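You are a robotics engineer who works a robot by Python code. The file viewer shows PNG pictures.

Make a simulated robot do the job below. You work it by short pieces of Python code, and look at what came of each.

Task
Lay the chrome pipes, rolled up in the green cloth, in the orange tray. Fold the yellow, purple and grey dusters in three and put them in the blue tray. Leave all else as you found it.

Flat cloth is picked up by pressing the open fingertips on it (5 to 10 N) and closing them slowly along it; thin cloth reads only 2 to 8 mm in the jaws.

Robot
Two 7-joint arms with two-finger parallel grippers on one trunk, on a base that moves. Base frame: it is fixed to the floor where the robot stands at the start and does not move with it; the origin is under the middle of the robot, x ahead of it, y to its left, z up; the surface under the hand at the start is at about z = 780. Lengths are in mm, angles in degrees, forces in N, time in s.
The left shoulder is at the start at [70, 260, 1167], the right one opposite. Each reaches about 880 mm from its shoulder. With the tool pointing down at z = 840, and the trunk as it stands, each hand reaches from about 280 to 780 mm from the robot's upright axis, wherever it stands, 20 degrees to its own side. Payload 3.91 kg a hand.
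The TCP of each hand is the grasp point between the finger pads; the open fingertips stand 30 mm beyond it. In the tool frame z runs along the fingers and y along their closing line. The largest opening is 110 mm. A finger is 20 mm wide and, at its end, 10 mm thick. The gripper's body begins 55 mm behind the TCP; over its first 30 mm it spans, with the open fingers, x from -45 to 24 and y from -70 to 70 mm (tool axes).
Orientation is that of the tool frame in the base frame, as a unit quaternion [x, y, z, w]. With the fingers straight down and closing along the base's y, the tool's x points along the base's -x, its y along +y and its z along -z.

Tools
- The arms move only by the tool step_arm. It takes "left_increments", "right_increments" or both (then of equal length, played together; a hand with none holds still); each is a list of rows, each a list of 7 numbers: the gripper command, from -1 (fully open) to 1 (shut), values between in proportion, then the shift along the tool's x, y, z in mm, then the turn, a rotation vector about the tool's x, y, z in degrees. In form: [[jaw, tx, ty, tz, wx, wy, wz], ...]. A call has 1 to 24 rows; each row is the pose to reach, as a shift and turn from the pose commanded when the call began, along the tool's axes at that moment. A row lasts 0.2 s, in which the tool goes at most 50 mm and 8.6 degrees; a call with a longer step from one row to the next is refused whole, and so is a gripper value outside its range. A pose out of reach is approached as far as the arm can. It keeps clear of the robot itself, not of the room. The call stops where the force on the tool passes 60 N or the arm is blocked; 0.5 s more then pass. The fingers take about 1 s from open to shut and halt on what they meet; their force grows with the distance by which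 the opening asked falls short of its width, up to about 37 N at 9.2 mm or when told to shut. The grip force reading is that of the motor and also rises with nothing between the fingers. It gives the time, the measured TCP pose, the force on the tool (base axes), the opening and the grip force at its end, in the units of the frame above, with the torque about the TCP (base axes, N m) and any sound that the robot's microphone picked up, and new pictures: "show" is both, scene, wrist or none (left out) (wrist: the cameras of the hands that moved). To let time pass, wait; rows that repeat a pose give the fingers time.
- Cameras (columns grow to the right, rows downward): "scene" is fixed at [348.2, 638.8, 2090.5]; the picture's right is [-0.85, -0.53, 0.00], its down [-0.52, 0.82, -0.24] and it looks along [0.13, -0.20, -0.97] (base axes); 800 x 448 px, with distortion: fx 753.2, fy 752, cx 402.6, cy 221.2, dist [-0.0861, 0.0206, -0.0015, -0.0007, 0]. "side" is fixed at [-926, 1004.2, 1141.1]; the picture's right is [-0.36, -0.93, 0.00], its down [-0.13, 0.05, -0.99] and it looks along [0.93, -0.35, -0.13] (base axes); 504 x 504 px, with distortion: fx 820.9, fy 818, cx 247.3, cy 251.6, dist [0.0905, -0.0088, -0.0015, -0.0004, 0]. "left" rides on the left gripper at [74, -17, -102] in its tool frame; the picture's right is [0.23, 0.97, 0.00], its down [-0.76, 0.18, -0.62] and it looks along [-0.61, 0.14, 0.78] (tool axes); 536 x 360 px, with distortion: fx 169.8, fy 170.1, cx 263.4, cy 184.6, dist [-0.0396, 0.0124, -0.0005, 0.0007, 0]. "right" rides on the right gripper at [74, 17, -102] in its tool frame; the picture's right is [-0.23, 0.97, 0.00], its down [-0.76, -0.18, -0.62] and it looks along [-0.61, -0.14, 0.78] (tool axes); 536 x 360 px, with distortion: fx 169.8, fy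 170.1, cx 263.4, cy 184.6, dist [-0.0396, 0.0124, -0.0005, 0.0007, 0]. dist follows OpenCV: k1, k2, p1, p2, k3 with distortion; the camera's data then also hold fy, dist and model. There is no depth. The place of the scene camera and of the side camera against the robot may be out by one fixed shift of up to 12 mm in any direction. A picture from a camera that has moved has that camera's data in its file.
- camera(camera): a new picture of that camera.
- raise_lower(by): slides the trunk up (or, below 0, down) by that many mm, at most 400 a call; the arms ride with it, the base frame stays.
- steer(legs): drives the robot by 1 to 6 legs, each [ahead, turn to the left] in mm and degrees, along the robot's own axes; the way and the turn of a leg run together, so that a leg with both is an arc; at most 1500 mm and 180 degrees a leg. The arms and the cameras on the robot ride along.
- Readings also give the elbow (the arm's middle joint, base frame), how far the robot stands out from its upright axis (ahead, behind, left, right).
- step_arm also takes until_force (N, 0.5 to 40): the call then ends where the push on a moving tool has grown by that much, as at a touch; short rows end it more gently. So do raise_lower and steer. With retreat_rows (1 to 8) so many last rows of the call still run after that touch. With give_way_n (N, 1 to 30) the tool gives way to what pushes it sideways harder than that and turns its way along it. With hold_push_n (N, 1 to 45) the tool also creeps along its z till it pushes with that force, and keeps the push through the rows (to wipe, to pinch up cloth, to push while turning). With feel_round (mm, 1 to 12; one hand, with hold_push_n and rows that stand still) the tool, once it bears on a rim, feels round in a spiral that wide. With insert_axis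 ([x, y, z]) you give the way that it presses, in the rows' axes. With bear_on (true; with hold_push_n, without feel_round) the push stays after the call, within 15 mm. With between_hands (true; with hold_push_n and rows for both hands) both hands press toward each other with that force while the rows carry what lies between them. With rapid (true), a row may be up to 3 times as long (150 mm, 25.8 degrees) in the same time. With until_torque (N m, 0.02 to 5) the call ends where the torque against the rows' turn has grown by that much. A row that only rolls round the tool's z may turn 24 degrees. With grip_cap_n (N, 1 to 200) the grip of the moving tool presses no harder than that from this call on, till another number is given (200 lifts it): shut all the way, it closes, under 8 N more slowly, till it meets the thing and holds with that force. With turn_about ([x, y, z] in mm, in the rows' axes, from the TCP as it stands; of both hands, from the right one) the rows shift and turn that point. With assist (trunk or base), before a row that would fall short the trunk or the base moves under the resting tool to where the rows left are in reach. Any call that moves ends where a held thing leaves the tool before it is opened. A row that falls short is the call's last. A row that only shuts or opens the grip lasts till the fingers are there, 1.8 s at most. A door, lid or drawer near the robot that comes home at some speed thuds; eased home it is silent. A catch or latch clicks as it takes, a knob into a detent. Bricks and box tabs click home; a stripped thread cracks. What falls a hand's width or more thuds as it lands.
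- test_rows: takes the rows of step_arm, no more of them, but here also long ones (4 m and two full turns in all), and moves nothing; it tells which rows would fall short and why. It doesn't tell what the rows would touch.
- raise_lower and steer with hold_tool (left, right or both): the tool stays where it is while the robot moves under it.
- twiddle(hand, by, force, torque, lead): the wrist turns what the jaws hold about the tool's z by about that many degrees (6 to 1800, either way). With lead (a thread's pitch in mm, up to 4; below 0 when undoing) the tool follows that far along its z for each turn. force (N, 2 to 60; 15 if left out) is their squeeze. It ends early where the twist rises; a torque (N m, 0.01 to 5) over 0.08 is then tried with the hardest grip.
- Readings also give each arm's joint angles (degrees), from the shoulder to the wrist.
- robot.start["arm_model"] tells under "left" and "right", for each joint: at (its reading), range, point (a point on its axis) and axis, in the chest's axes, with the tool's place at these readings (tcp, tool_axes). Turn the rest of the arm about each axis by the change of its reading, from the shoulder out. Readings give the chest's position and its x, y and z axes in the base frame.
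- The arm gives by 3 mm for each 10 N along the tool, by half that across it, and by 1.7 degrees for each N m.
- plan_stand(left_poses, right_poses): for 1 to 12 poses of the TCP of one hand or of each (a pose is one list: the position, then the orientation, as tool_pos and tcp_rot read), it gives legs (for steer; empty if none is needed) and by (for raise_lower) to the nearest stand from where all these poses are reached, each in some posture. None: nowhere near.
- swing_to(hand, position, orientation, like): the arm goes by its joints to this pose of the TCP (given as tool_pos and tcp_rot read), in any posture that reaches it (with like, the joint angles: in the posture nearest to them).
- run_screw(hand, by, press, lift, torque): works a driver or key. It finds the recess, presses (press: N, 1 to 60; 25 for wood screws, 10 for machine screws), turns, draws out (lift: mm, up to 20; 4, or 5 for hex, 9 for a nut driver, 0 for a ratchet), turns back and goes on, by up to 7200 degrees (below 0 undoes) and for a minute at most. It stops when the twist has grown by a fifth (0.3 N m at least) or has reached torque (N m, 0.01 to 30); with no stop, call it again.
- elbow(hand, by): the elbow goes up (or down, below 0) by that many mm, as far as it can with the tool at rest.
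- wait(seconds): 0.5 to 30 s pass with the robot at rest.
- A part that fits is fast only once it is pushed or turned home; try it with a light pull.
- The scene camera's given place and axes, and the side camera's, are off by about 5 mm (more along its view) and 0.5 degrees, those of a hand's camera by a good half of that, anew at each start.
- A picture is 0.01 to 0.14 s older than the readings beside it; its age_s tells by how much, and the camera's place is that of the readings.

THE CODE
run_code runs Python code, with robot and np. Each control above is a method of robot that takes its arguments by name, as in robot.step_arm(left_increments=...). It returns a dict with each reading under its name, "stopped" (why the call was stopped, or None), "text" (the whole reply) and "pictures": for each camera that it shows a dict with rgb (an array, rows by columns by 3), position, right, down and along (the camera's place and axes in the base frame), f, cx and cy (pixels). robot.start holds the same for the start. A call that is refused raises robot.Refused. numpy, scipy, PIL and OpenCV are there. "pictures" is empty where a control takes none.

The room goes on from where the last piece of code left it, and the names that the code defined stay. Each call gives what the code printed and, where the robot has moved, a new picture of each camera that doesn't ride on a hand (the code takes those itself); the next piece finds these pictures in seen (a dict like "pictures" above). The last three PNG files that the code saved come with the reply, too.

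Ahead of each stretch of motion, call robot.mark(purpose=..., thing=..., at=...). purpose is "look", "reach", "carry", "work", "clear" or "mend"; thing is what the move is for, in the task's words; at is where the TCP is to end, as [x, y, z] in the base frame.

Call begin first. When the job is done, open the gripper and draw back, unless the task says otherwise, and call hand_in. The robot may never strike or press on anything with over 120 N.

Request:
begin()

```text
The code runs in /workdir/runs/start0.
t: 0.0
left_tool_pos: [319.0, 491.2, 961.8]
left_tcp_rot: [0.0, 1.0, -0.001, 0.0]
left_contact_force: [0.0, 0.0, 0.0]
left_wrist_torque: [0.0, 0.0, 0.0]
left_grip_width: 110.0
left_grip_force: 0.0
left_joint angles: [-11.7, 123.4, -8.1, 132.5, -52.5, 10.6, 137.2]
left_elbow: [142.0, 578.0, 1361.0]
right_tool_pos: [453.0, 55.5, 1003.1]
right_tcp_rot: [-0.001, 1.0, 0.0, -0.001]
right_contact_force: [0.0, 0.0, 0.0]
right_wrist_torque: [0.0, 0.0, 0.0]
right_grip_width: 110.0
right_grip_force: 0.0
right_joint angles: [132.5, -14.7, -128.5, 97.5, -34.9, 34.8, -154.8]
right_elbow: [349.0, -141.0, 1396.0]
trunk travel left (down, up): [-677.0, 263.0]
robot x, y, heading: [-0.1, 1.5, -0.2]
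stands out: [510.0, 280.0, 660.0, 330.0]
chest position: [0.2, 0.3, 1166.8]
chest axes: [[1.0, 0.0, -0.0001], [0.0, 1.0, -0.0003], [0.0001, 0.0003, 1.0]]
at 0 s; pictures: scene, side
```

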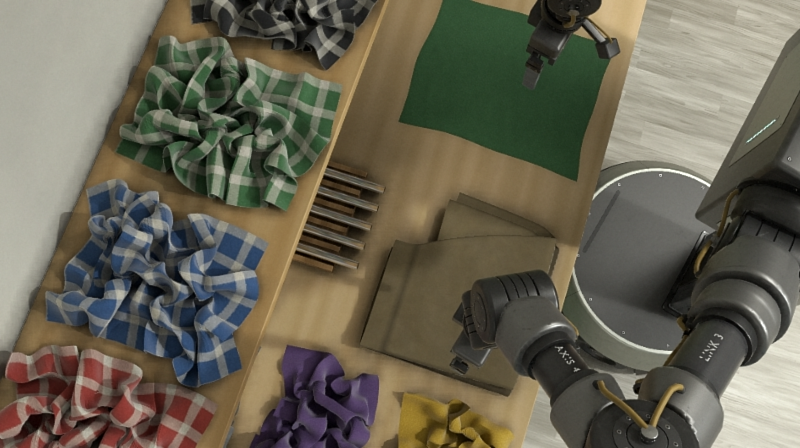

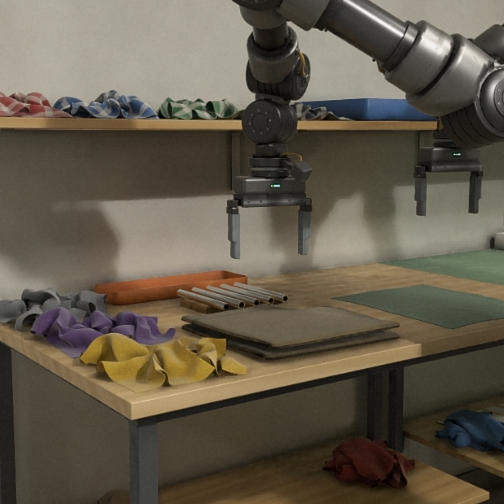

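```python
from PIL import Image
import cv2, json
print(robot.start.keys())
print(robot.start['arm_model'])
def save(p,name,s=2):
    im=Image.fromarray(p['rgb']); im=im.resize((im.width*s,im.height*s),Image.LANCZOS); im.save(name)
P={}
for c in ['scene','side','left','right']:
    r=robot.camera(camera=c)
    P[c]=r['pictures'][c]
    print(c,{k:v for k,v in P[c].items() if k!='rgb'})
save(P['scene'],'scene.png');save(P['side'],'side.png',3);save(P['left'],'left.png',3);save(P['right'],'right.png',3)
```

```text
dict_keys(['stopped', 'text', 't', 'left_tool_pos', 'left_tcp_rot', 'left_contact_force', 'left_wrist_torque', 'left_grip_width', 'left_grip_force', 'left_joint angles', 'left_elbow', 'right_tool_pos', 'right_tcp_rot', 'right_contact_force', 'right_wrist_torque', 'right_grip_width', 'right_grip_force', 'right_joint angles', 'right_elbow', 'trunk travel left (down, up)', 'robot x, y, heading', 'stands out', 'chest position', 'chest axes', 'pictures', 'arm_model'])
{'left': {'at': [-11.7, 123.4, -8.08, 132.48, -52.54, 10.65, 137.2], 'range': [[-66.0, 170.0], [-23.0, 147.0], [-147.0, 147.0], [2.0, 144.0], [-84.0, 84.0], [-115.0, 115.0], [-172.0, 172.0]], 'point': [[69.8, 187.5, 0.1], [69.8, 259.8, 0.2], [82.5, 354.6, 61.4], [141.4, 578.1, 194.4], [308.1, 481.3, 61.6], [318.7, 490.9, -14.6], [318.7, 490.9, -69.6]], 'axis': [[0.0, -1.0, -0.0003], [0.9792, 0.0001, -0.2027], [-0.1115, -0.8347, -0.5392], [-0.3052, 0.5452, -0.7808], [-0.721, -0.668, -0.1845], [-0.6795, 0.7337, -0.001], [-0.0005, 0.0009, 1.0]], 'slides': [False, False, False, False, False, False, False], 'tcp': [318.8, 490.7, -204.6], 'tool_axes': [[-1.0, -0.0001, -0.0005], [-0.0001, 1.0, -0.0009], [0.0005, -0.0009, -1.0]]}, 'right': {'at': [132.46, -14.7, -128.55, 97.48, -34.91, 34.83, -154.84], 'range':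 [[-66.0, 170.0], [-23.0, 147.0], [-147.0, 147.0], [2.0, 144.0], [-84.0, 84.0], [-115.0, 115.0], [-172.0, 172.0]], 'point': [[69.8, -188.1, 0.0], [69.8, -260.5, 0.0], [150.8, -231.7, 74.2], [348.3, -141.0, 228.8], [413.0, 36.2, 90.1], [453.0, 55.1, 26.5], [452.9, 55.1, -28.5]], 'axis': [[0.0, -1.0, -0.0003], [0.6752, 0.0002, -0.7377], [0.7135, 0.2536, 0.6531], [-0.6447, 0.6027, 0.4703], [0.7432, 0.35, 0.5703], [-0.4261, 0.9047, 0.0001], [-0.001, -0.0003, -1.0]], 'slides': [False, False, False, False, False, False, False], 'tcp': [452.8, 55.0, -163.5], 'tool_axes': [[-1.0, -0.0012, 0.001], [-0.0012, 1.0, -0.0003], [-0.001, -0.0003, -1.0]]}}
scene {'position': array([ 348.2,  638.8, 2090.5]), 'right': array([-0.8476, -0.5306,  0.    ]), 'down': array([-0.5155,  0.8235, -0.2367]), 'along': array([ 0.1256, -0.2006, -0.9716]), 'f': 753.2, 'cx': 402.6, 'cy': 221.2, 'fy': 752.0, 'dist': array([-0.0861,  0.0206, -0.0015, -0.0007,  0.    ]), 'model': 'radial', 'age_s': 0.105}
side {'position': array([-926. , 1004.2, 1141.1]), 'right': array([-0.3551, -0.9348,  0.    ]), 'down': array([-0.1259,  0.0478, -0.9909]), 'along': array([ 0.9263, -0.3519, -0.1347]), 'f': 820.9, 'cx': 247.3, 'cy': 251.6, 'fy': 818.0, 'dist': array([ 0.0905, -0.0088, -0.0015, -0.0004,  0.    ]), 'model': 'radial', 'age_s': 0.068}
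left {'position': array([ 245.2,  473.4, 1064.8]), 'right': array([-0.2276,  0.9737, -0.0013]), 'down': array([0.7615, 0.1789, 0.623 ]), 'along': array([ 0.6069,  0.1408, -0.7822]), 'f': 169.8, 'cx': 263.4, 'cy': 184.6, 'fy': 170.1, 'dist': array([-0.0396,  0.0124, -0.0005,  0.0007,  0.    ]), 'model': 'radial', 'age_s': 0.048}
right {'position': array([ 379.5,   73.6, 1105.5]), 'right': array([ 2.257e-01,  9.742e-01, -9.000e-04]), 'down': array([ 0.7629, -0.1762,  0.6221]), 'along': array([ 0.6059, -0.1412, -0.783 ]), 'f': 169.8, 'cx': 263.4, 'cy': 184.6, 'fy': 170.1, 'dist': array([-0.0396,  0.0124, -0.0005,  0.0007,  0.    ]), 'model': 'radial', 'age_s': 0.047}
at 0 s; pictures: side.png, left.png, right.png
```

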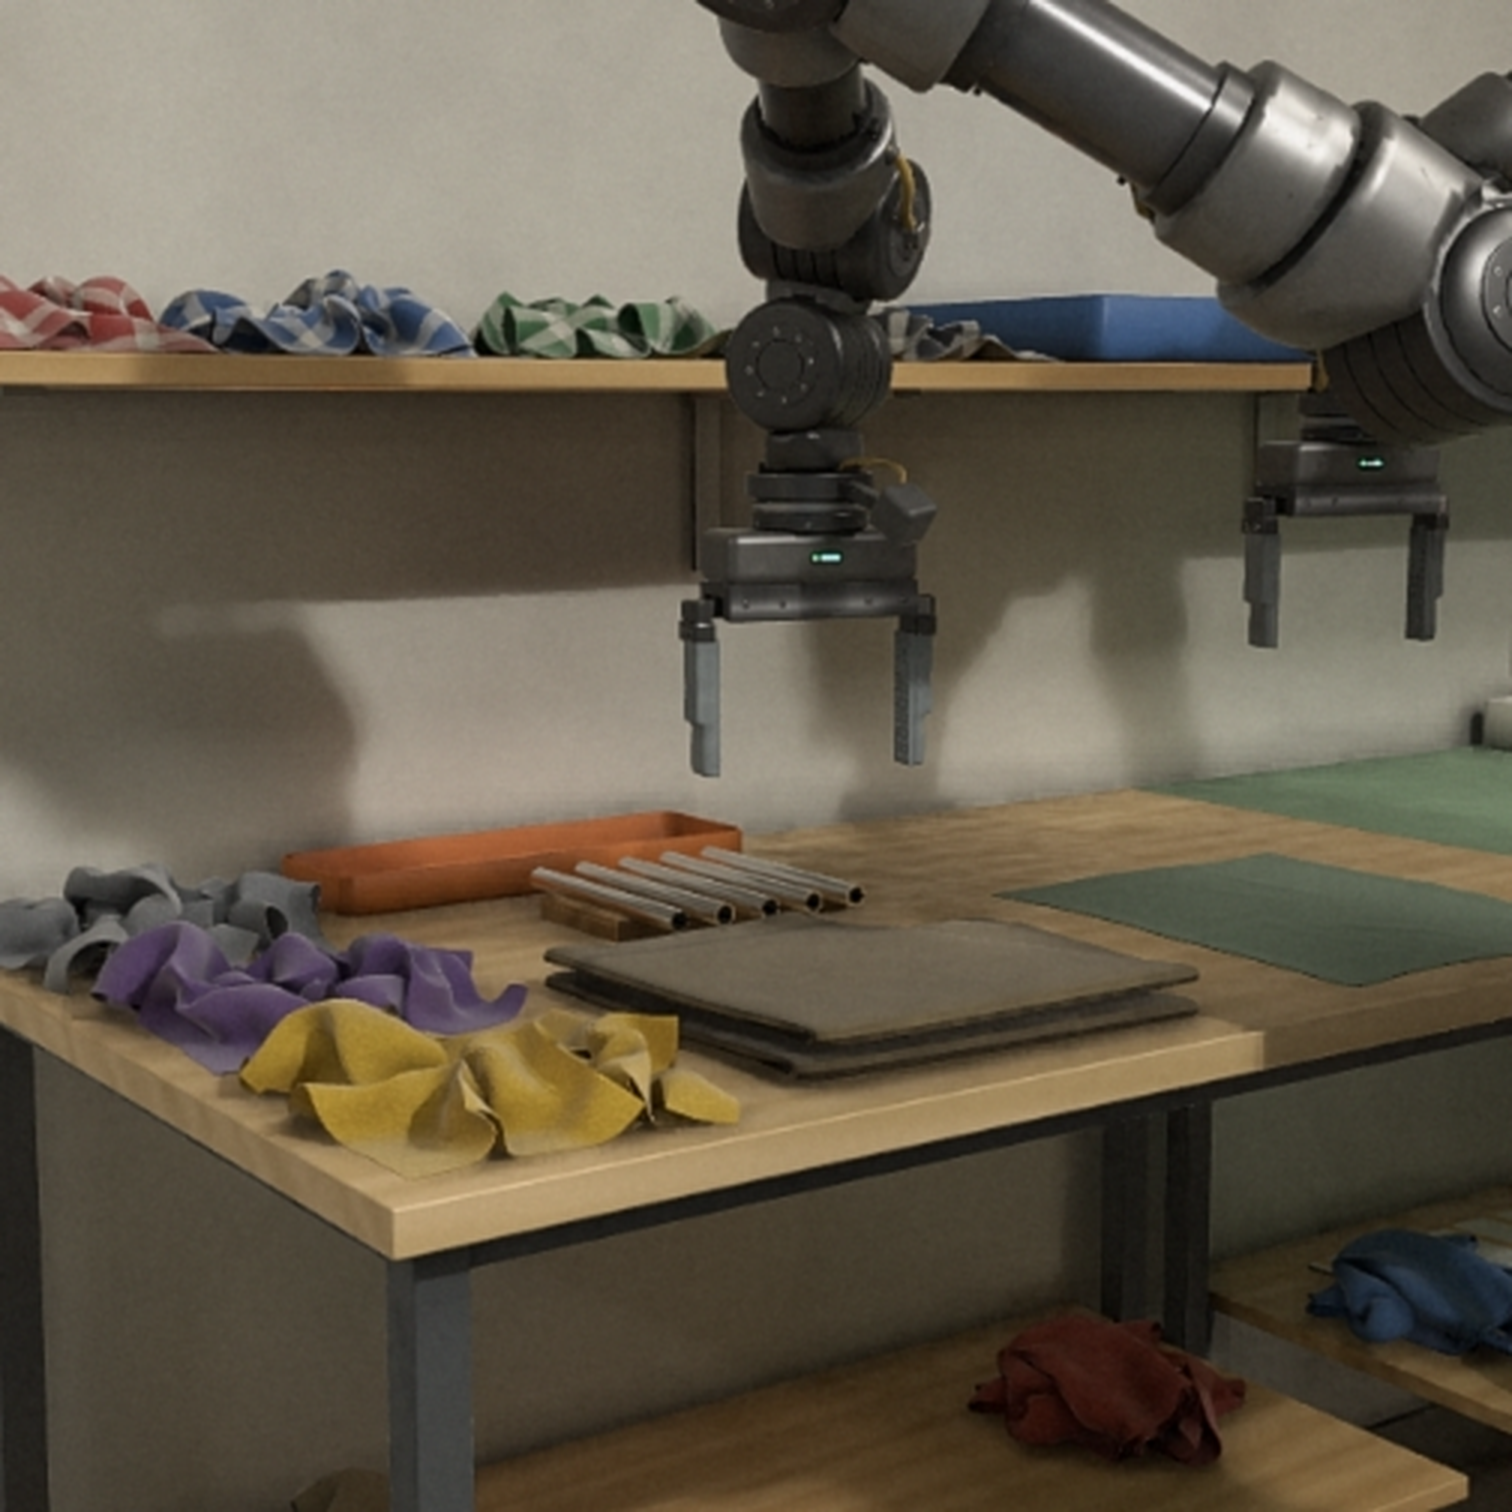

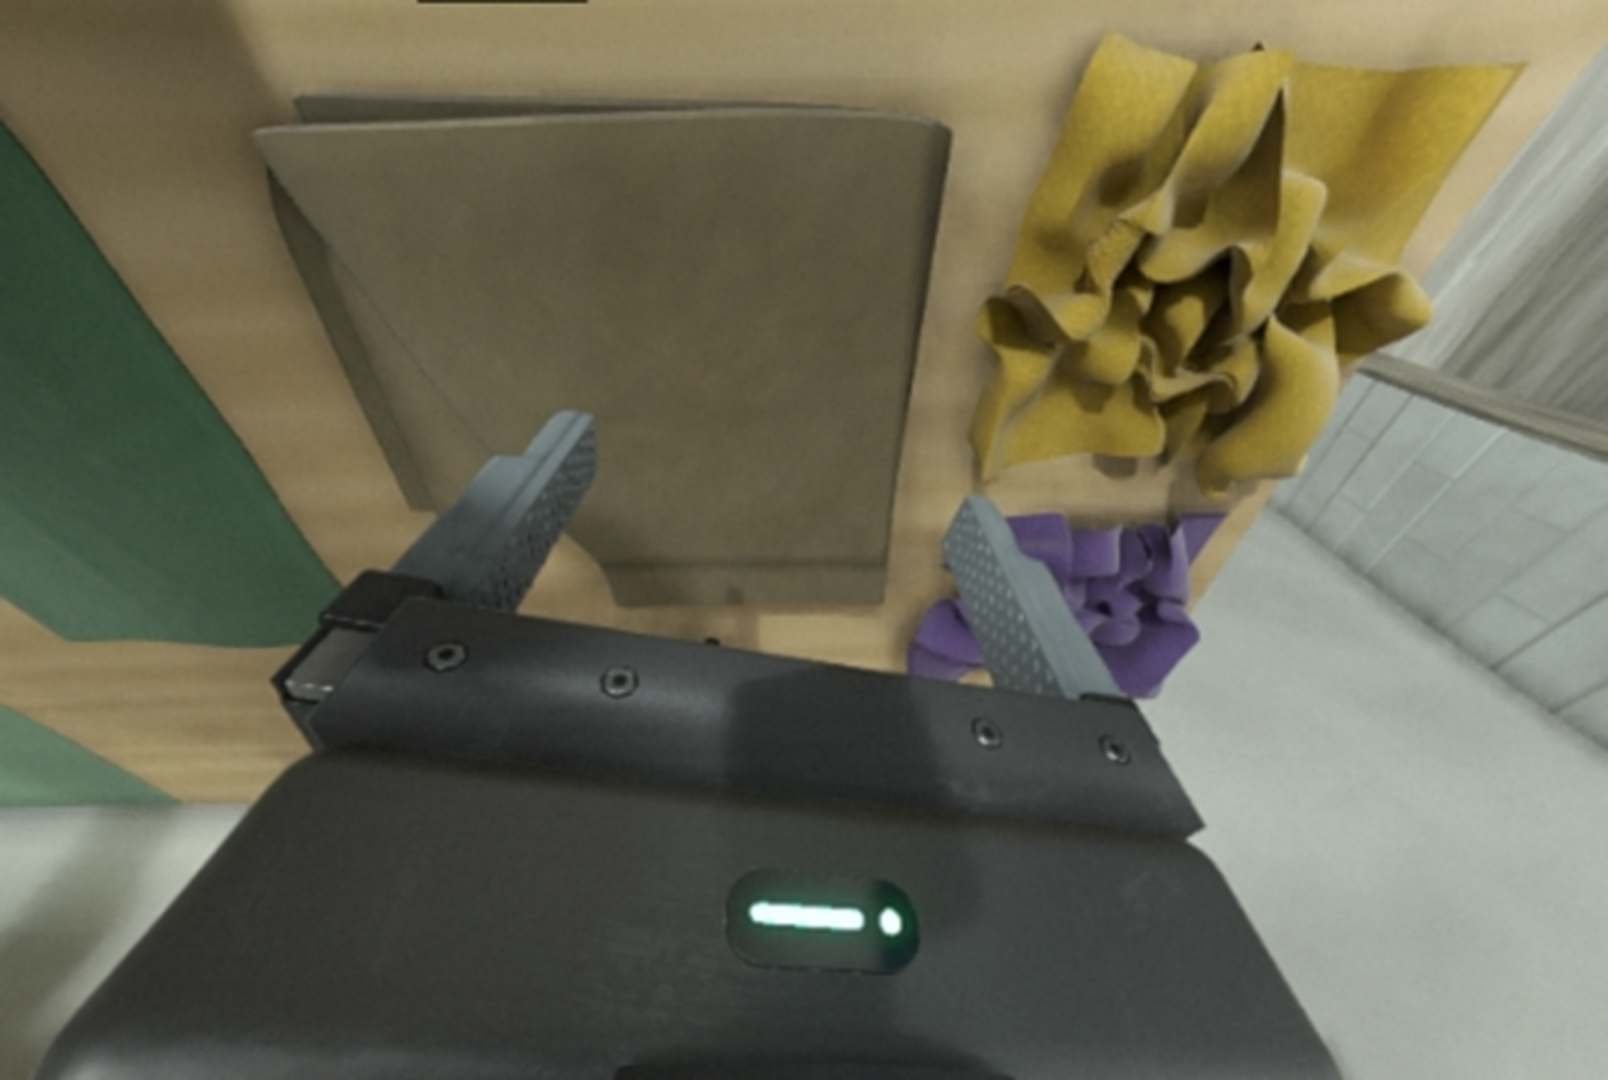

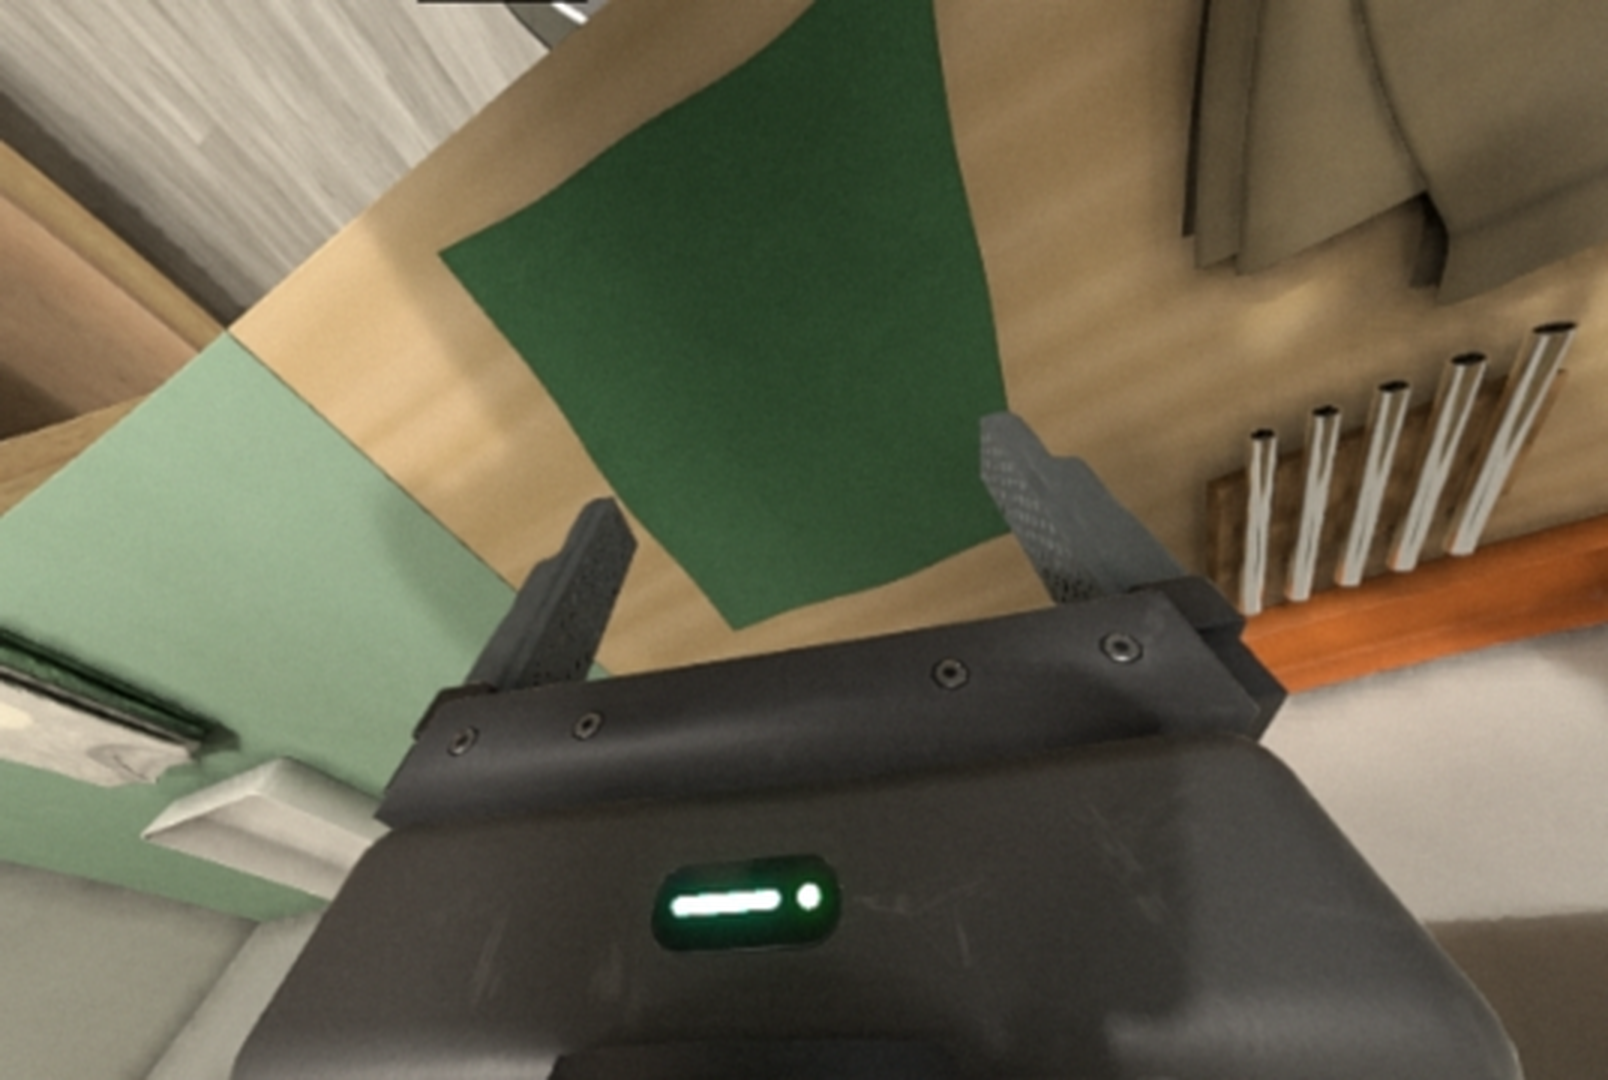

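View /workdir/runs/start0/scene.png

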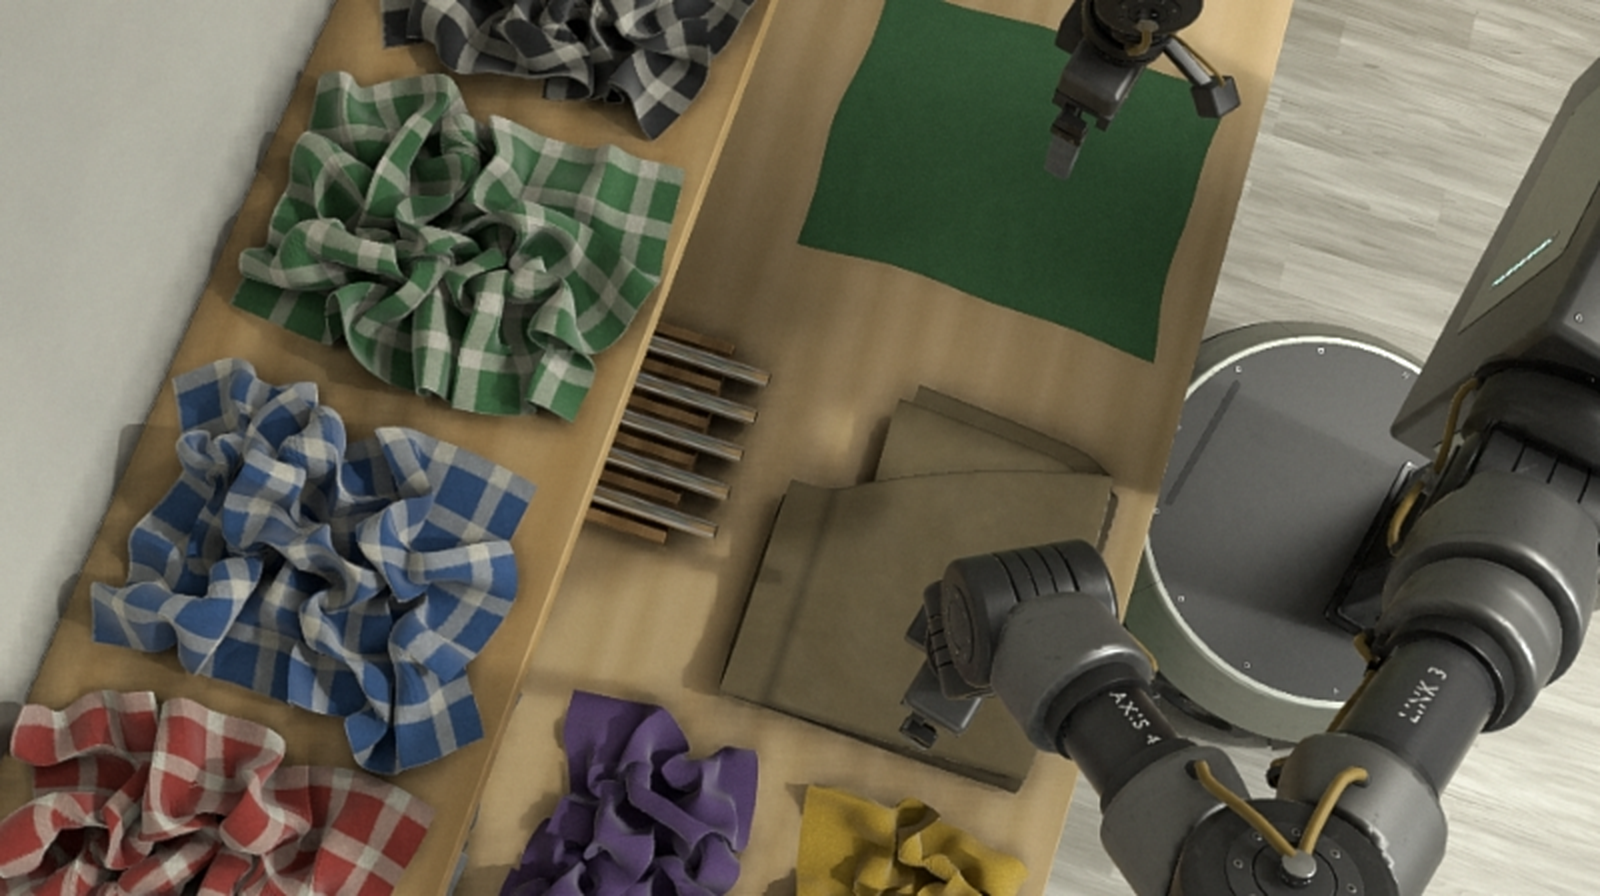

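```python
from scipy.spatial.transform import Rotation as Rot
np.set_printoptions(suppress=True,precision=1,linewidth=160)
def Kof(p): return np.array([[p['f'],0,p['cx']],[0,p['fy'],p['cy']],[0,0,1.]])
def ray(p,u,v):
    n=cv2.undistortPointsIter(np.array([[[u,v]]],float),Kof(p),np.array(p['dist'],float),None,None,(3,100,1e-9))[0,0]
    d=n[0]*p['right']+n[1]*p['down']+p['along']
    return np.array(p['position'],float),d/np.linalg.norm(d)
def hit(p,u,v,z=780):
    o,d=ray(p,u,v); return o+d*(z-o[2])/d[2]
def proj(p,X):
    X=np.atleast_2d(np.array(X,float))-p['position']
    c=np.stack([X@p['right'],X@p['down'],X@p['along']],1)
    x=c[:,0]/c[:,2];y=c[:,1]/c[:,2];r2=x*x+y*y
    k1,k2,p1,p2,k3=p['dist']
    f=1+k1*r2+k2*r2*r2+k3*r2**3
    xd=x*f+2*p1*x*y+p2*(r2+2*x*x); yd=y*f+p1*(r2+2*y*y)+2*p2*x*y
    return np.stack([p['f']*xd+p['cx'],p['fy']*yd+p['cy']],1)
def tri(obs):
    A=np.zeros((3,3));b=np.zeros(3);rs=[]
    for p,u,v in obs:
        o,d=ray(p,u,v);M=np.eye(3)-np.outer(d,d);A+=M;b+=M@o;rs.append((o,M))
    X=np.linalg.solve(A,b)
    return X,[round(float(np.linalg.norm(M@(X-o))),1) for o,M in rs]
def px(u,v,s): return ((u+.5)/s-.5,(v+.5)/s-.5)
S,D,L,R=P['scene'],P['side'],P['left'],P['right']
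print('green corners scene');
for uv in [(798,243),(1154,362),(1218,118),(893,-10)]: print(hit(S,*px(*uv,2)))
print('green right');
for uv in [(440,254),(735,631),(1012,533)]: print(hit(R,*px(*uv,3)))
print('tri', tri([(S,*px(798,243,2)),(D,*px(992,896,3))]), tri([(S,*px(1154,362,2)),(D,*px(1360,987,3))]), tri([(R,*px(735,631,3)),(D,*px(1268,853,3))]))
print('table front', [hit(S,*px(*uv,2)) for uv in [(1293,0),(1190,385),(1045,890)]])
print('table corner side',hit(D,*px(393,1210,3)), hit(D,*px(1135,789,3)),hit(D,*px(0,975,3)))
print('right: table end',hit(R,*px(228,328,3)),hit(R,*px(605,672,3)))
for a,b,c in [((769,378),(858,893),(1262,435)),((756,415),(813,901),(1325,411)),((741,455),(769,907),(1394,386)),((727,493),(724,912),(1467,358)),((716,532),(678,918),(1554,328))]:
    print('pipe end',tri([(S,*px(*a,2)),(D,*px(*b,3)),(R,*px(*c,3))]))
for b,c in [((706,853),(1250,610)),((665,858),(1297,597)),((623,864),(1348,583)),((580,869),(1402,568)),((535,875),(1461,551))]:
    print('pipe far',tri([(D,*px(*b,3)),(R,*px(*c,3))]))
```

```text
green corners scene
[624.9 210.2 780. ]
[288.6 135.3 780. ]
[ 353.3 -111.8  780. ]
[686.6 -62.1 780. ]
green right
[ 375.3 -130.   780. ]
[707.5 -56.3 780. ]
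[649.4 190.6 780. ]
tri (array([620.8, 222.8, 806.6]), [4.1, 4.1]) (array([290.8, 147.2, 806.2]), [1.9, 1.9]) (array([680.7, -42. , 809.5]), [3.7, 3.7])
table front [array([ 349.6, -264.9,  780. ]), array([250.1, 136.9, 780. ]), array([140.1, 590.8, 780. ])]
table corner side [158.7 764.3 780. ] [1190.6 -214.3  780. ] [730.8 893.7 780. ]
right: table end [ 378.8 -284.7  780. ] [ 736.  -202.2  780. ]
pipe end (array([578.1, 341.3, 816.6]), [6.7, 10.3, 9.8])
pipe end (array([570.5, 376.5, 814.6]), [7.0, 11.1, 9.9])
pipe end (array([562.6, 412.5, 813.7]), [7.5, 10.8, 10.5])
pipe end (array([554.8, 447.2, 813.1]), [7.5, 11.7, 11.4])
pipe end (array([545.6, 481.8, 813.3]), [8.8, 12.0, 11.7])
pipe far (array([759.5, 387.2, 815.1]), [10.7, 10.7])
pipe far (array([752.9, 421.7, 814.5]), [10.7, 10.7])
pipe far (array([745.4, 456.9, 813.8]), [10.2, 10.2])
pipe far (array([737.5, 492. , 813.7]), [10.2, 10.2])
pipe far (array([728.9, 528. , 813.1]), [10.3, 10.3])
at 0 s; pictures: none, as the robot has not moved
```

```python
from PIL import ImageDraw
def crop(p,box,s,name,pts=None,grid=10,gamma=1.0):
    x0,y0,x1,y1=box
    a=p['rgb']
    if gamma!=1: a=(255*(a/255.)**gamma).astype(np.uint8)
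    im=Image.fromarray(a).crop(box).resize(((x1-x0)*s,(y1-y0)*s),Image.BICUBIC)
    d=ImageDraw.Draw(im)
    if grid:
        for x in range((x0//grid+1)*grid,x1,grid):
            X=(x-x0+.5)*s; d.line([X,0,X,8],fill=(255,255,0)); d.text((X+2,8),str(x),fill=(255,255,0))
        for y in range((y0//grid+1)*grid,y1,grid):
            Y=(y-y0+.5)*s; d.line([0,Y,8,Y],fill=(255,255,0)); d.text((10,Y-5),str(y),fill=(255,255,0))
    if pts is not None:
        for u,v in pts:
            X=(u-x0+.5)*s;Y=(v-y0+.5)*s; d.ellipse([X-3,Y-3,X+3,Y+3],outline=(255,0,0))
    im.save(name)
st=robot.start
def tips(r,h,w=None):
    Rm=Rot.from_quat(r[h+'_tcp_rot']).as_matrix(); t=np.array(r[h+'_tool_pos'])
    w=r[h+'_grip_width'] if w is None else w
    return [t+Rm@np.array([x,s*(w/2+y),30]) for s in(1,-1) for x in (-10,10) for y in (0,10)]
T=tips(st,'left')+tips(st,'right')
crop(D,(210,170,500,280),5,'a.png',proj(D,T))
crop(S,(430,0,640,120),7,'b.png',proj(S,T),gamma=0.6)
crop(D,(70,250,350,340),6,'c.png')
```

```text
at 0 s; pictures: a.png, b.png, c.png
```

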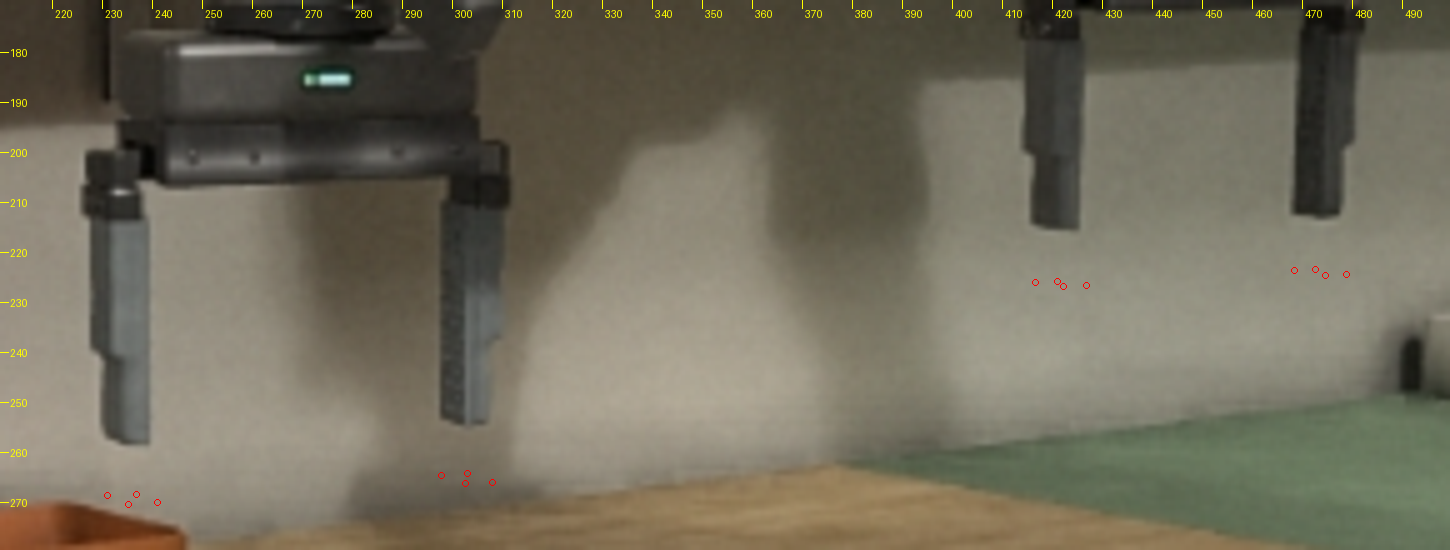

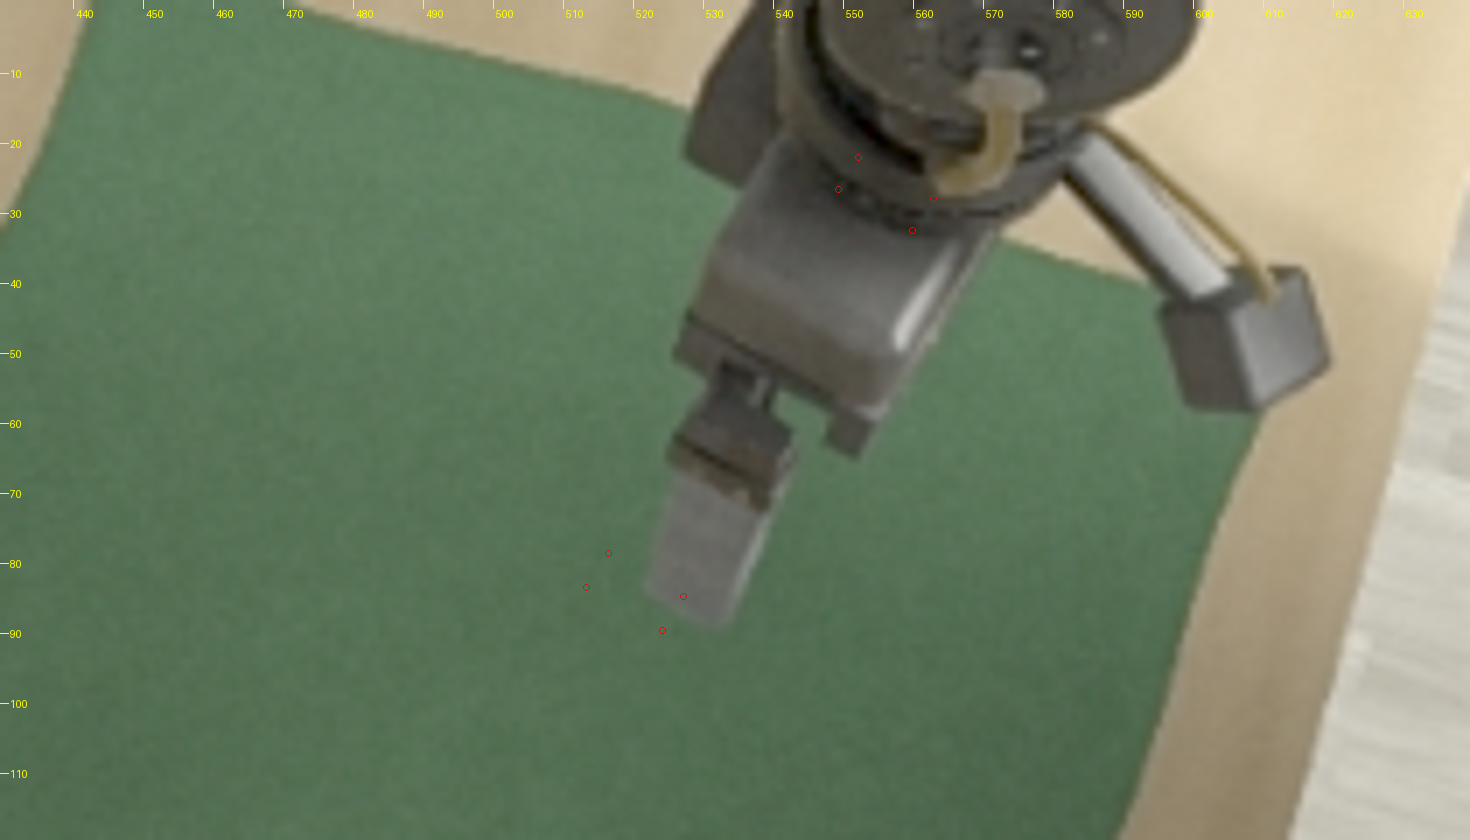

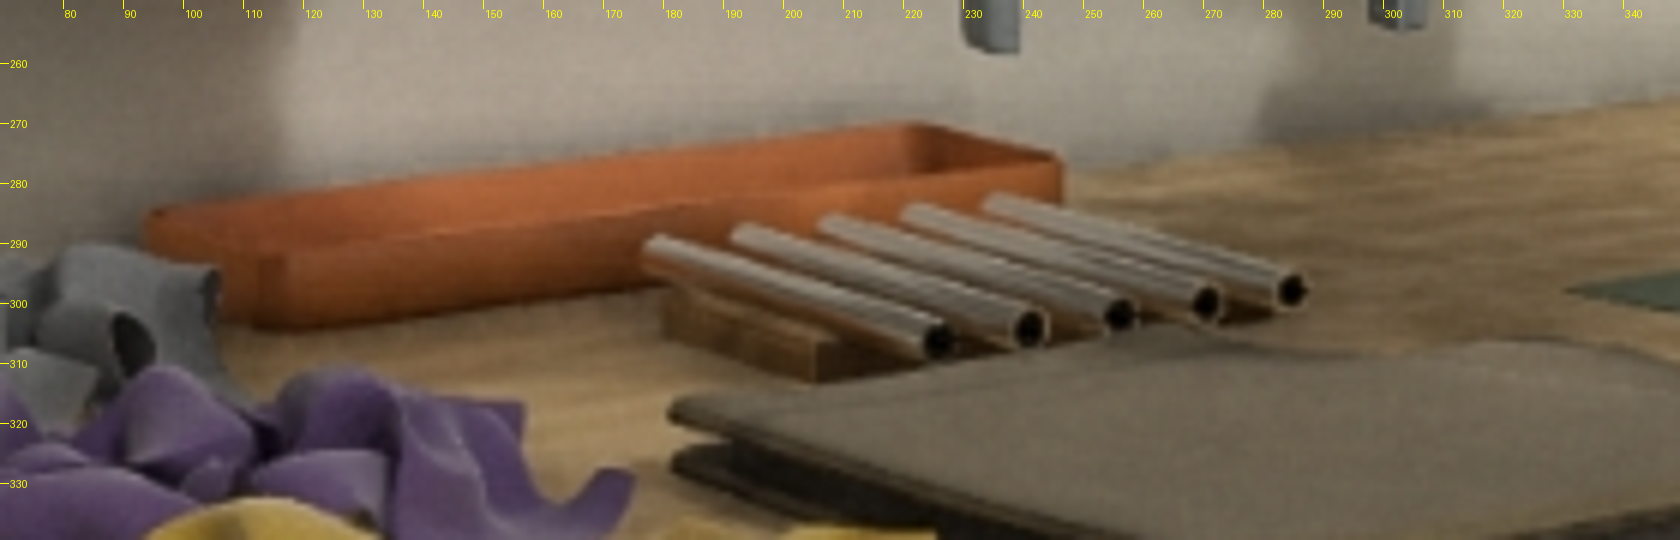

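```python
from scipy.optimize import least_squares
def corr(p,c,local=True):
    q=dict(p); B=np.stack([p['right'],p['down'],p['along']],1)
    U,_,Vt=np.linalg.svd(B);B=U@Vt
    B2=B@Rot.from_rotvec(np.radians(c[3:6])).as_matrix()
    q['position']=np.array(p['position'])+B@c[:3]
    q['right'],q['down'],q['along']=B2.T
    return q
def tipc(r,h,x,y): 
    return np.array(r[h+'_tool_pos'])+Rot.from_quat(r[h+'_tcp_rot']).as_matrix()@np.array([x,y,30])
known=[('side',D,tipc(st,'left',0,59.5),(234.6,257.6)),('side',D,tipc(st,'left',0,-59.5),(302.3,253.9)),
('side',D,tipc(st,'right',0,59.5),(420.4,215.0)),('side',D,tipc(st,'right',0,-59.5),(472.7,212.7)),
('scene',S,tipc(st,'right',-10,64),(521.7,83.5)),('scene',S,tipc(st,'right',10,64),(532.5,89.6))]
def O(c,p,u,v,s): return (c,p,px(u,v,s))
feats=[ # (ontable, obs)
(1,[O('scene',S,798,243,2),O('side',D,992,896,3)]),
(1,[O('scene',S,1154,362,2),O('side',D,1360,987,3)]),
(1,[O('right',R,735,631,3),O('side',D,1268,853,3),O('left',L,68,640,3)]),
(1,[O('right',R,605,672,3)]),
(0,[O('scene',S,769,378,2),('side',D,(285,297.7)),O('right',R,1262,435,3)]),
(0,[O('scene',S,756,415,2),('side',D,(270.7,299.7)),O('right',R,1325,411,3)]),
(0,[O('scene',S,741,455,2),('side',D,(256.2,301.8)),O('right',R,1394,386,3)]),
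(0,[O('scene',S,727,493,2),('side',D,(241,304)),O('right',R,1467,358,3)]),
(0,[O('scene',S,716,532,2),('side',D,(225.7,306.2)),O('right',R,1554,328,3)]),
(0,[O('scene',S,722,688,2),O('side',D,546,955,3),O('left',L,884,600,3)]),
(0,[O('scene',S,1025,780,2),O('side',D,815,1037,3),O('left',L,948,128,3)]),
(0,[O('scene',S,1113,478,2),O('side',D,1198,972,3),O('left',L,253,133,3)]),
(0,[O('scene',S,792,480,2),O('right',R,1440,303,3),O('left',L,618,604,3)]),
(1,[O('side',D,1135,789,3),O('left',L,183,803,3)]),
]
feats=[f for f in feats if len(f[1])>1]
cams=['scene','side','left','right']
def fit(known,feats,zt0=780,zs=3):
    X0=[tri([(p,*uv) for c,p,uv in o])[0] for t,o in feats]
    def unpack(x):
        C={c:x[6*i:6*i+6] for i,c in enumerate(cams)}
        return C,x[24:27],x[27],x[28:].reshape(-1,3)
    def cc(c,p,C,sh):
        q=corr(p,C[c])
        if c in('scene','side'): q['position']=q['position']+sh
        return q
    def res(x):
        C,sh,zt,X=unpack(x);r=[]
        for c in cams:
            k=1 if c in('scene','side') else .55
            r+=list(C[c][:3]/(np.array([4,4,7])*k))+list(C[c][3:]/(.4*k))
        r+=list(sh/6)+[(zt-zt0)/zs]
        for c,p,Xk,uv in known: r+=list((proj(cc(c,p,C,sh),Xk)[0]-uv)/.7)
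        for (t,o),Xi in zip(feats,X):
            for c,p,uv in o: r+=list((proj(cc(c,p,C,sh),Xi)[0]-uv)/.8)
            if t: r.append((Xi[2]-zt)/1.)
        return np.array(r)
    s=least_squares(res,np.r_[np.zeros(27),zt0,np.ravel(X0)],loss='soft_l1')
    return unpack(s.x),s
(CC,SH,ZT,X),s=fit(known,feats)
np.set_printoptions(precision=2)
print(CC,SH,ZT);print(X);print(s.fun[28:])
def cal(c,p):
    q=corr(p,CC[c])
    if c in('scene','side'): q['position']=q['position']+SH
    return q
```

```text
{'scene': array([-1.72, -0.04,  1.68,  0.13, -0.23,  0.19]), 'side': array([-0.18,  1.35,  1.79, -0.54,  0.24,  0.04]), 'left': array([-0.06, -2.16, -1.29, -0.1 ,  0.1 , -0.13]), 'right': array([-0.89, -0.61, -1.62,  0.09, -0.01,  0.09])} [ 5.79  1.71 -5.78] 780.7668479352566
[[ 636.86  215.05  780.46]
 [ 301.78  140.73  781.  ]
 [ 701.5   -56.85  781.04]
 [ 586.81  343.56  799.77]
 [ 578.19  378.52  799.68]
 [ 569.98  414.66  799.17]
 [ 561.93  449.67  798.35]
 [ 552.57  484.22  798.86]
 [ 474.45  595.54  801.19]
 [ 220.05  528.62  807.85]
 [ 283.92  262.02  806.05]
 [ 519.89  410.92  802.76]
 [1020.84 -120.65  780.65]]
[ 0.67  0.26 -0.83 -0.17  0.97 -0.02 -0.05  0.   -0.07  0.14  0.09  0.17 -0.14  0.23  0.29 -0.78 -0.31  0.61 -0.45 -0.79  0.67  0.24 -0.52 -0.87  0.52  0.1
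  0.6   1.15  0.27 -0.2   0.36  0.24 -0.26 -0.19 -0.01 -0.13  0.54  0.37 -0.16 -0.13  0.21  0.41 -0.24 -0.49  0.14  0.05  0.11  0.58 -0.2  -0.3   0.51  0.24
  0.52 -0.3  -0.48  0.09  0.27  0.15 -0.27  0.04  0.3   0.44  0.41  0.03  0.91 -1.27  0.56 -0.7  -0.35 -1.37 -0.93 -0.21 -1.01  0.13 -0.59  0.61 -0.56  0.2
 -0.25 -0.12 -0.21  0.45  0.41 -0.75  0.03 -0.76 -0.21 -0.11]
at 0 s; pictures: none, as the robot has not moved
```

```python
S,D,L,R=[cal(c,P[c]) for c in cams]
fr=[hit(S,*px(*uv,2)) for uv in [(1293,0),(1190,385),(1045,890)]]+[hit(D,*px(393,1210,3)),hit(R,*px(228,328,3)),hit(R,*px(600,12,3))]
print(np.array(fr))
A=np.array(fr)[[0,1,2,4,5]]; k=np.polyfit(A[:,1],A[:,0],1); print(k,np.degrees(np.arctan(-k[0])))
TH=np.arctan(-k[0]); 
EU=np.array([np.cos(TH),np.sin(TH),0]);EV=np.array([-np.sin(TH),np.cos(TH),0]);EZ=np.array([0,0,1.])
def T2B(u,v,z=780): return u*EU+v*EV+z*EZ
def B2T(X): X=np.array(X,float); return np.stack([X@EU,X@EV,X[...,2]],-1)
print(B2T(np.array(fr)))
def ortho(p,u0,u1,v0,v1,z=780,s=1.5,name=None,grid=50,pts=None,gamma=1.0):
    # picture: up = +u (away), left = +v
    us=u1-np.arange(int((u1-u0)*s))/s; vs=v1-np.arange(int((v1-v0)*s))/s
    U,V=np.meshgrid(us,vs,indexing='ij')
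    Xw=U[...,None]*EU+V[...,None]*EV+z*EZ
    uv=proj(p,Xw.reshape(-1,3)).reshape(*U.shape,2).astype(np.float32)
    d=Xw-p['position']; dep=d@p['along']; 
    bad=(dep<1)|(np.linalg.norm(d,axis=2)>dep*2.6); uv[bad]=-10
    a=p['rgb']
    if gamma!=1: a=(255*(a/255.)**gamma).astype(np.uint8)
    a=cv2.remap(a,uv[...,0],uv[...,1],cv2.INTER_CUBIC)
    raw=a.copy()
    im=Image.fromarray(a);dr=ImageDraw.Draw(im,'RGBA')
    if grid:
        for u in range(int(np.ceil(u0/grid))*grid,int(u1),grid):
            y=(u1-u)*s;dr.line([0,y,im.width,y],fill=(255,255,255,50));dr.text((2,y-11),str(u),fill=(255,255,0))
        for v in range(int(np.ceil(v0/grid))*grid,int(v1),grid):
            x=(v1-v)*s;dr.line([x,0,x,im.height],fill=(255,255,255,50));dr.text((x+2,2),str(v),fill=(255,255,0))
    if pts is not None:
        for q in pts:
            x=(v1-q[1])*s;y=(u1-q[0])*s;dr.ellipse([x-4,y-4,x+4,y+4],outline=(255,0,0),width=2)
    if name: im.save(name)
    return raw
ortho(S,200,1050,-450,850,name='a.png',s=1.2);ortho(R,200,1050,-800,600,name='b.png',s=1.1);ortho(L,200,1050,-450,850,name='c.png',s=1.2)
print('shelf', B2T(tri([(S,*px(775,0,2)),(D,*px(900,365,3))])[0]))
for z in (1100,1130,1160,1190): print(z,B2T(hit(S,*px(770,0,2),z)),B2T(hit(S,*px(440,895,2),z)),B2T(hit(S,*px(338,0,2),z)),B2T(hit(S,*px(30,700,2),z)))
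```

```text
[[ 361.86 -256.6   780.  ]
 [ 263.86  143.15  780.  ]
 [ 155.63  594.48  780.  ]
 [ 110.41  773.85  780.  ]
 [ 376.18 -285.36  780.  ]
 [ 306.41    0.9   780.  ]]
[ -0.25 302.53] 13.912782335726774
[[ 289.55 -336.08  780.  ]
 [ 290.54   75.5   780.  ]
 [ 294.01  539.62  780.  ]
 [ 293.24  724.6   780.  ]
 [ 296.53 -367.44  780.  ]
 [ 297.64  -72.8   780.  ]]
shelf [ 709.06   68.33 1167.04]
1100 [ 706.3    -0.88 1100.  ] [ 707.72  661.   1100.  ] [1010.35   94.25 1100.  ] [1012.58  633.54 1100.  ]
1130 [ 699.98   15.53 1130.  ] [ 701.37  657.21 1130.  ] [ 994.75  107.75 1130.  ] [ 996.92  630.59 1130.  ]
1160 [ 693.67   31.93 1160.  ] [ 695.01  653.42 1160.  ] [ 979.16  121.25 1160.  ] [ 981.26  627.63 1160.  ]
1190 [ 687.36   48.34 1190.  ] [ 688.65  649.63 1190.  ] [ 963.57  134.76 1190.  ] [ 965.6   624.68 1190.  ]
at 0 s; pictures: a.png, b.png, c.png
```

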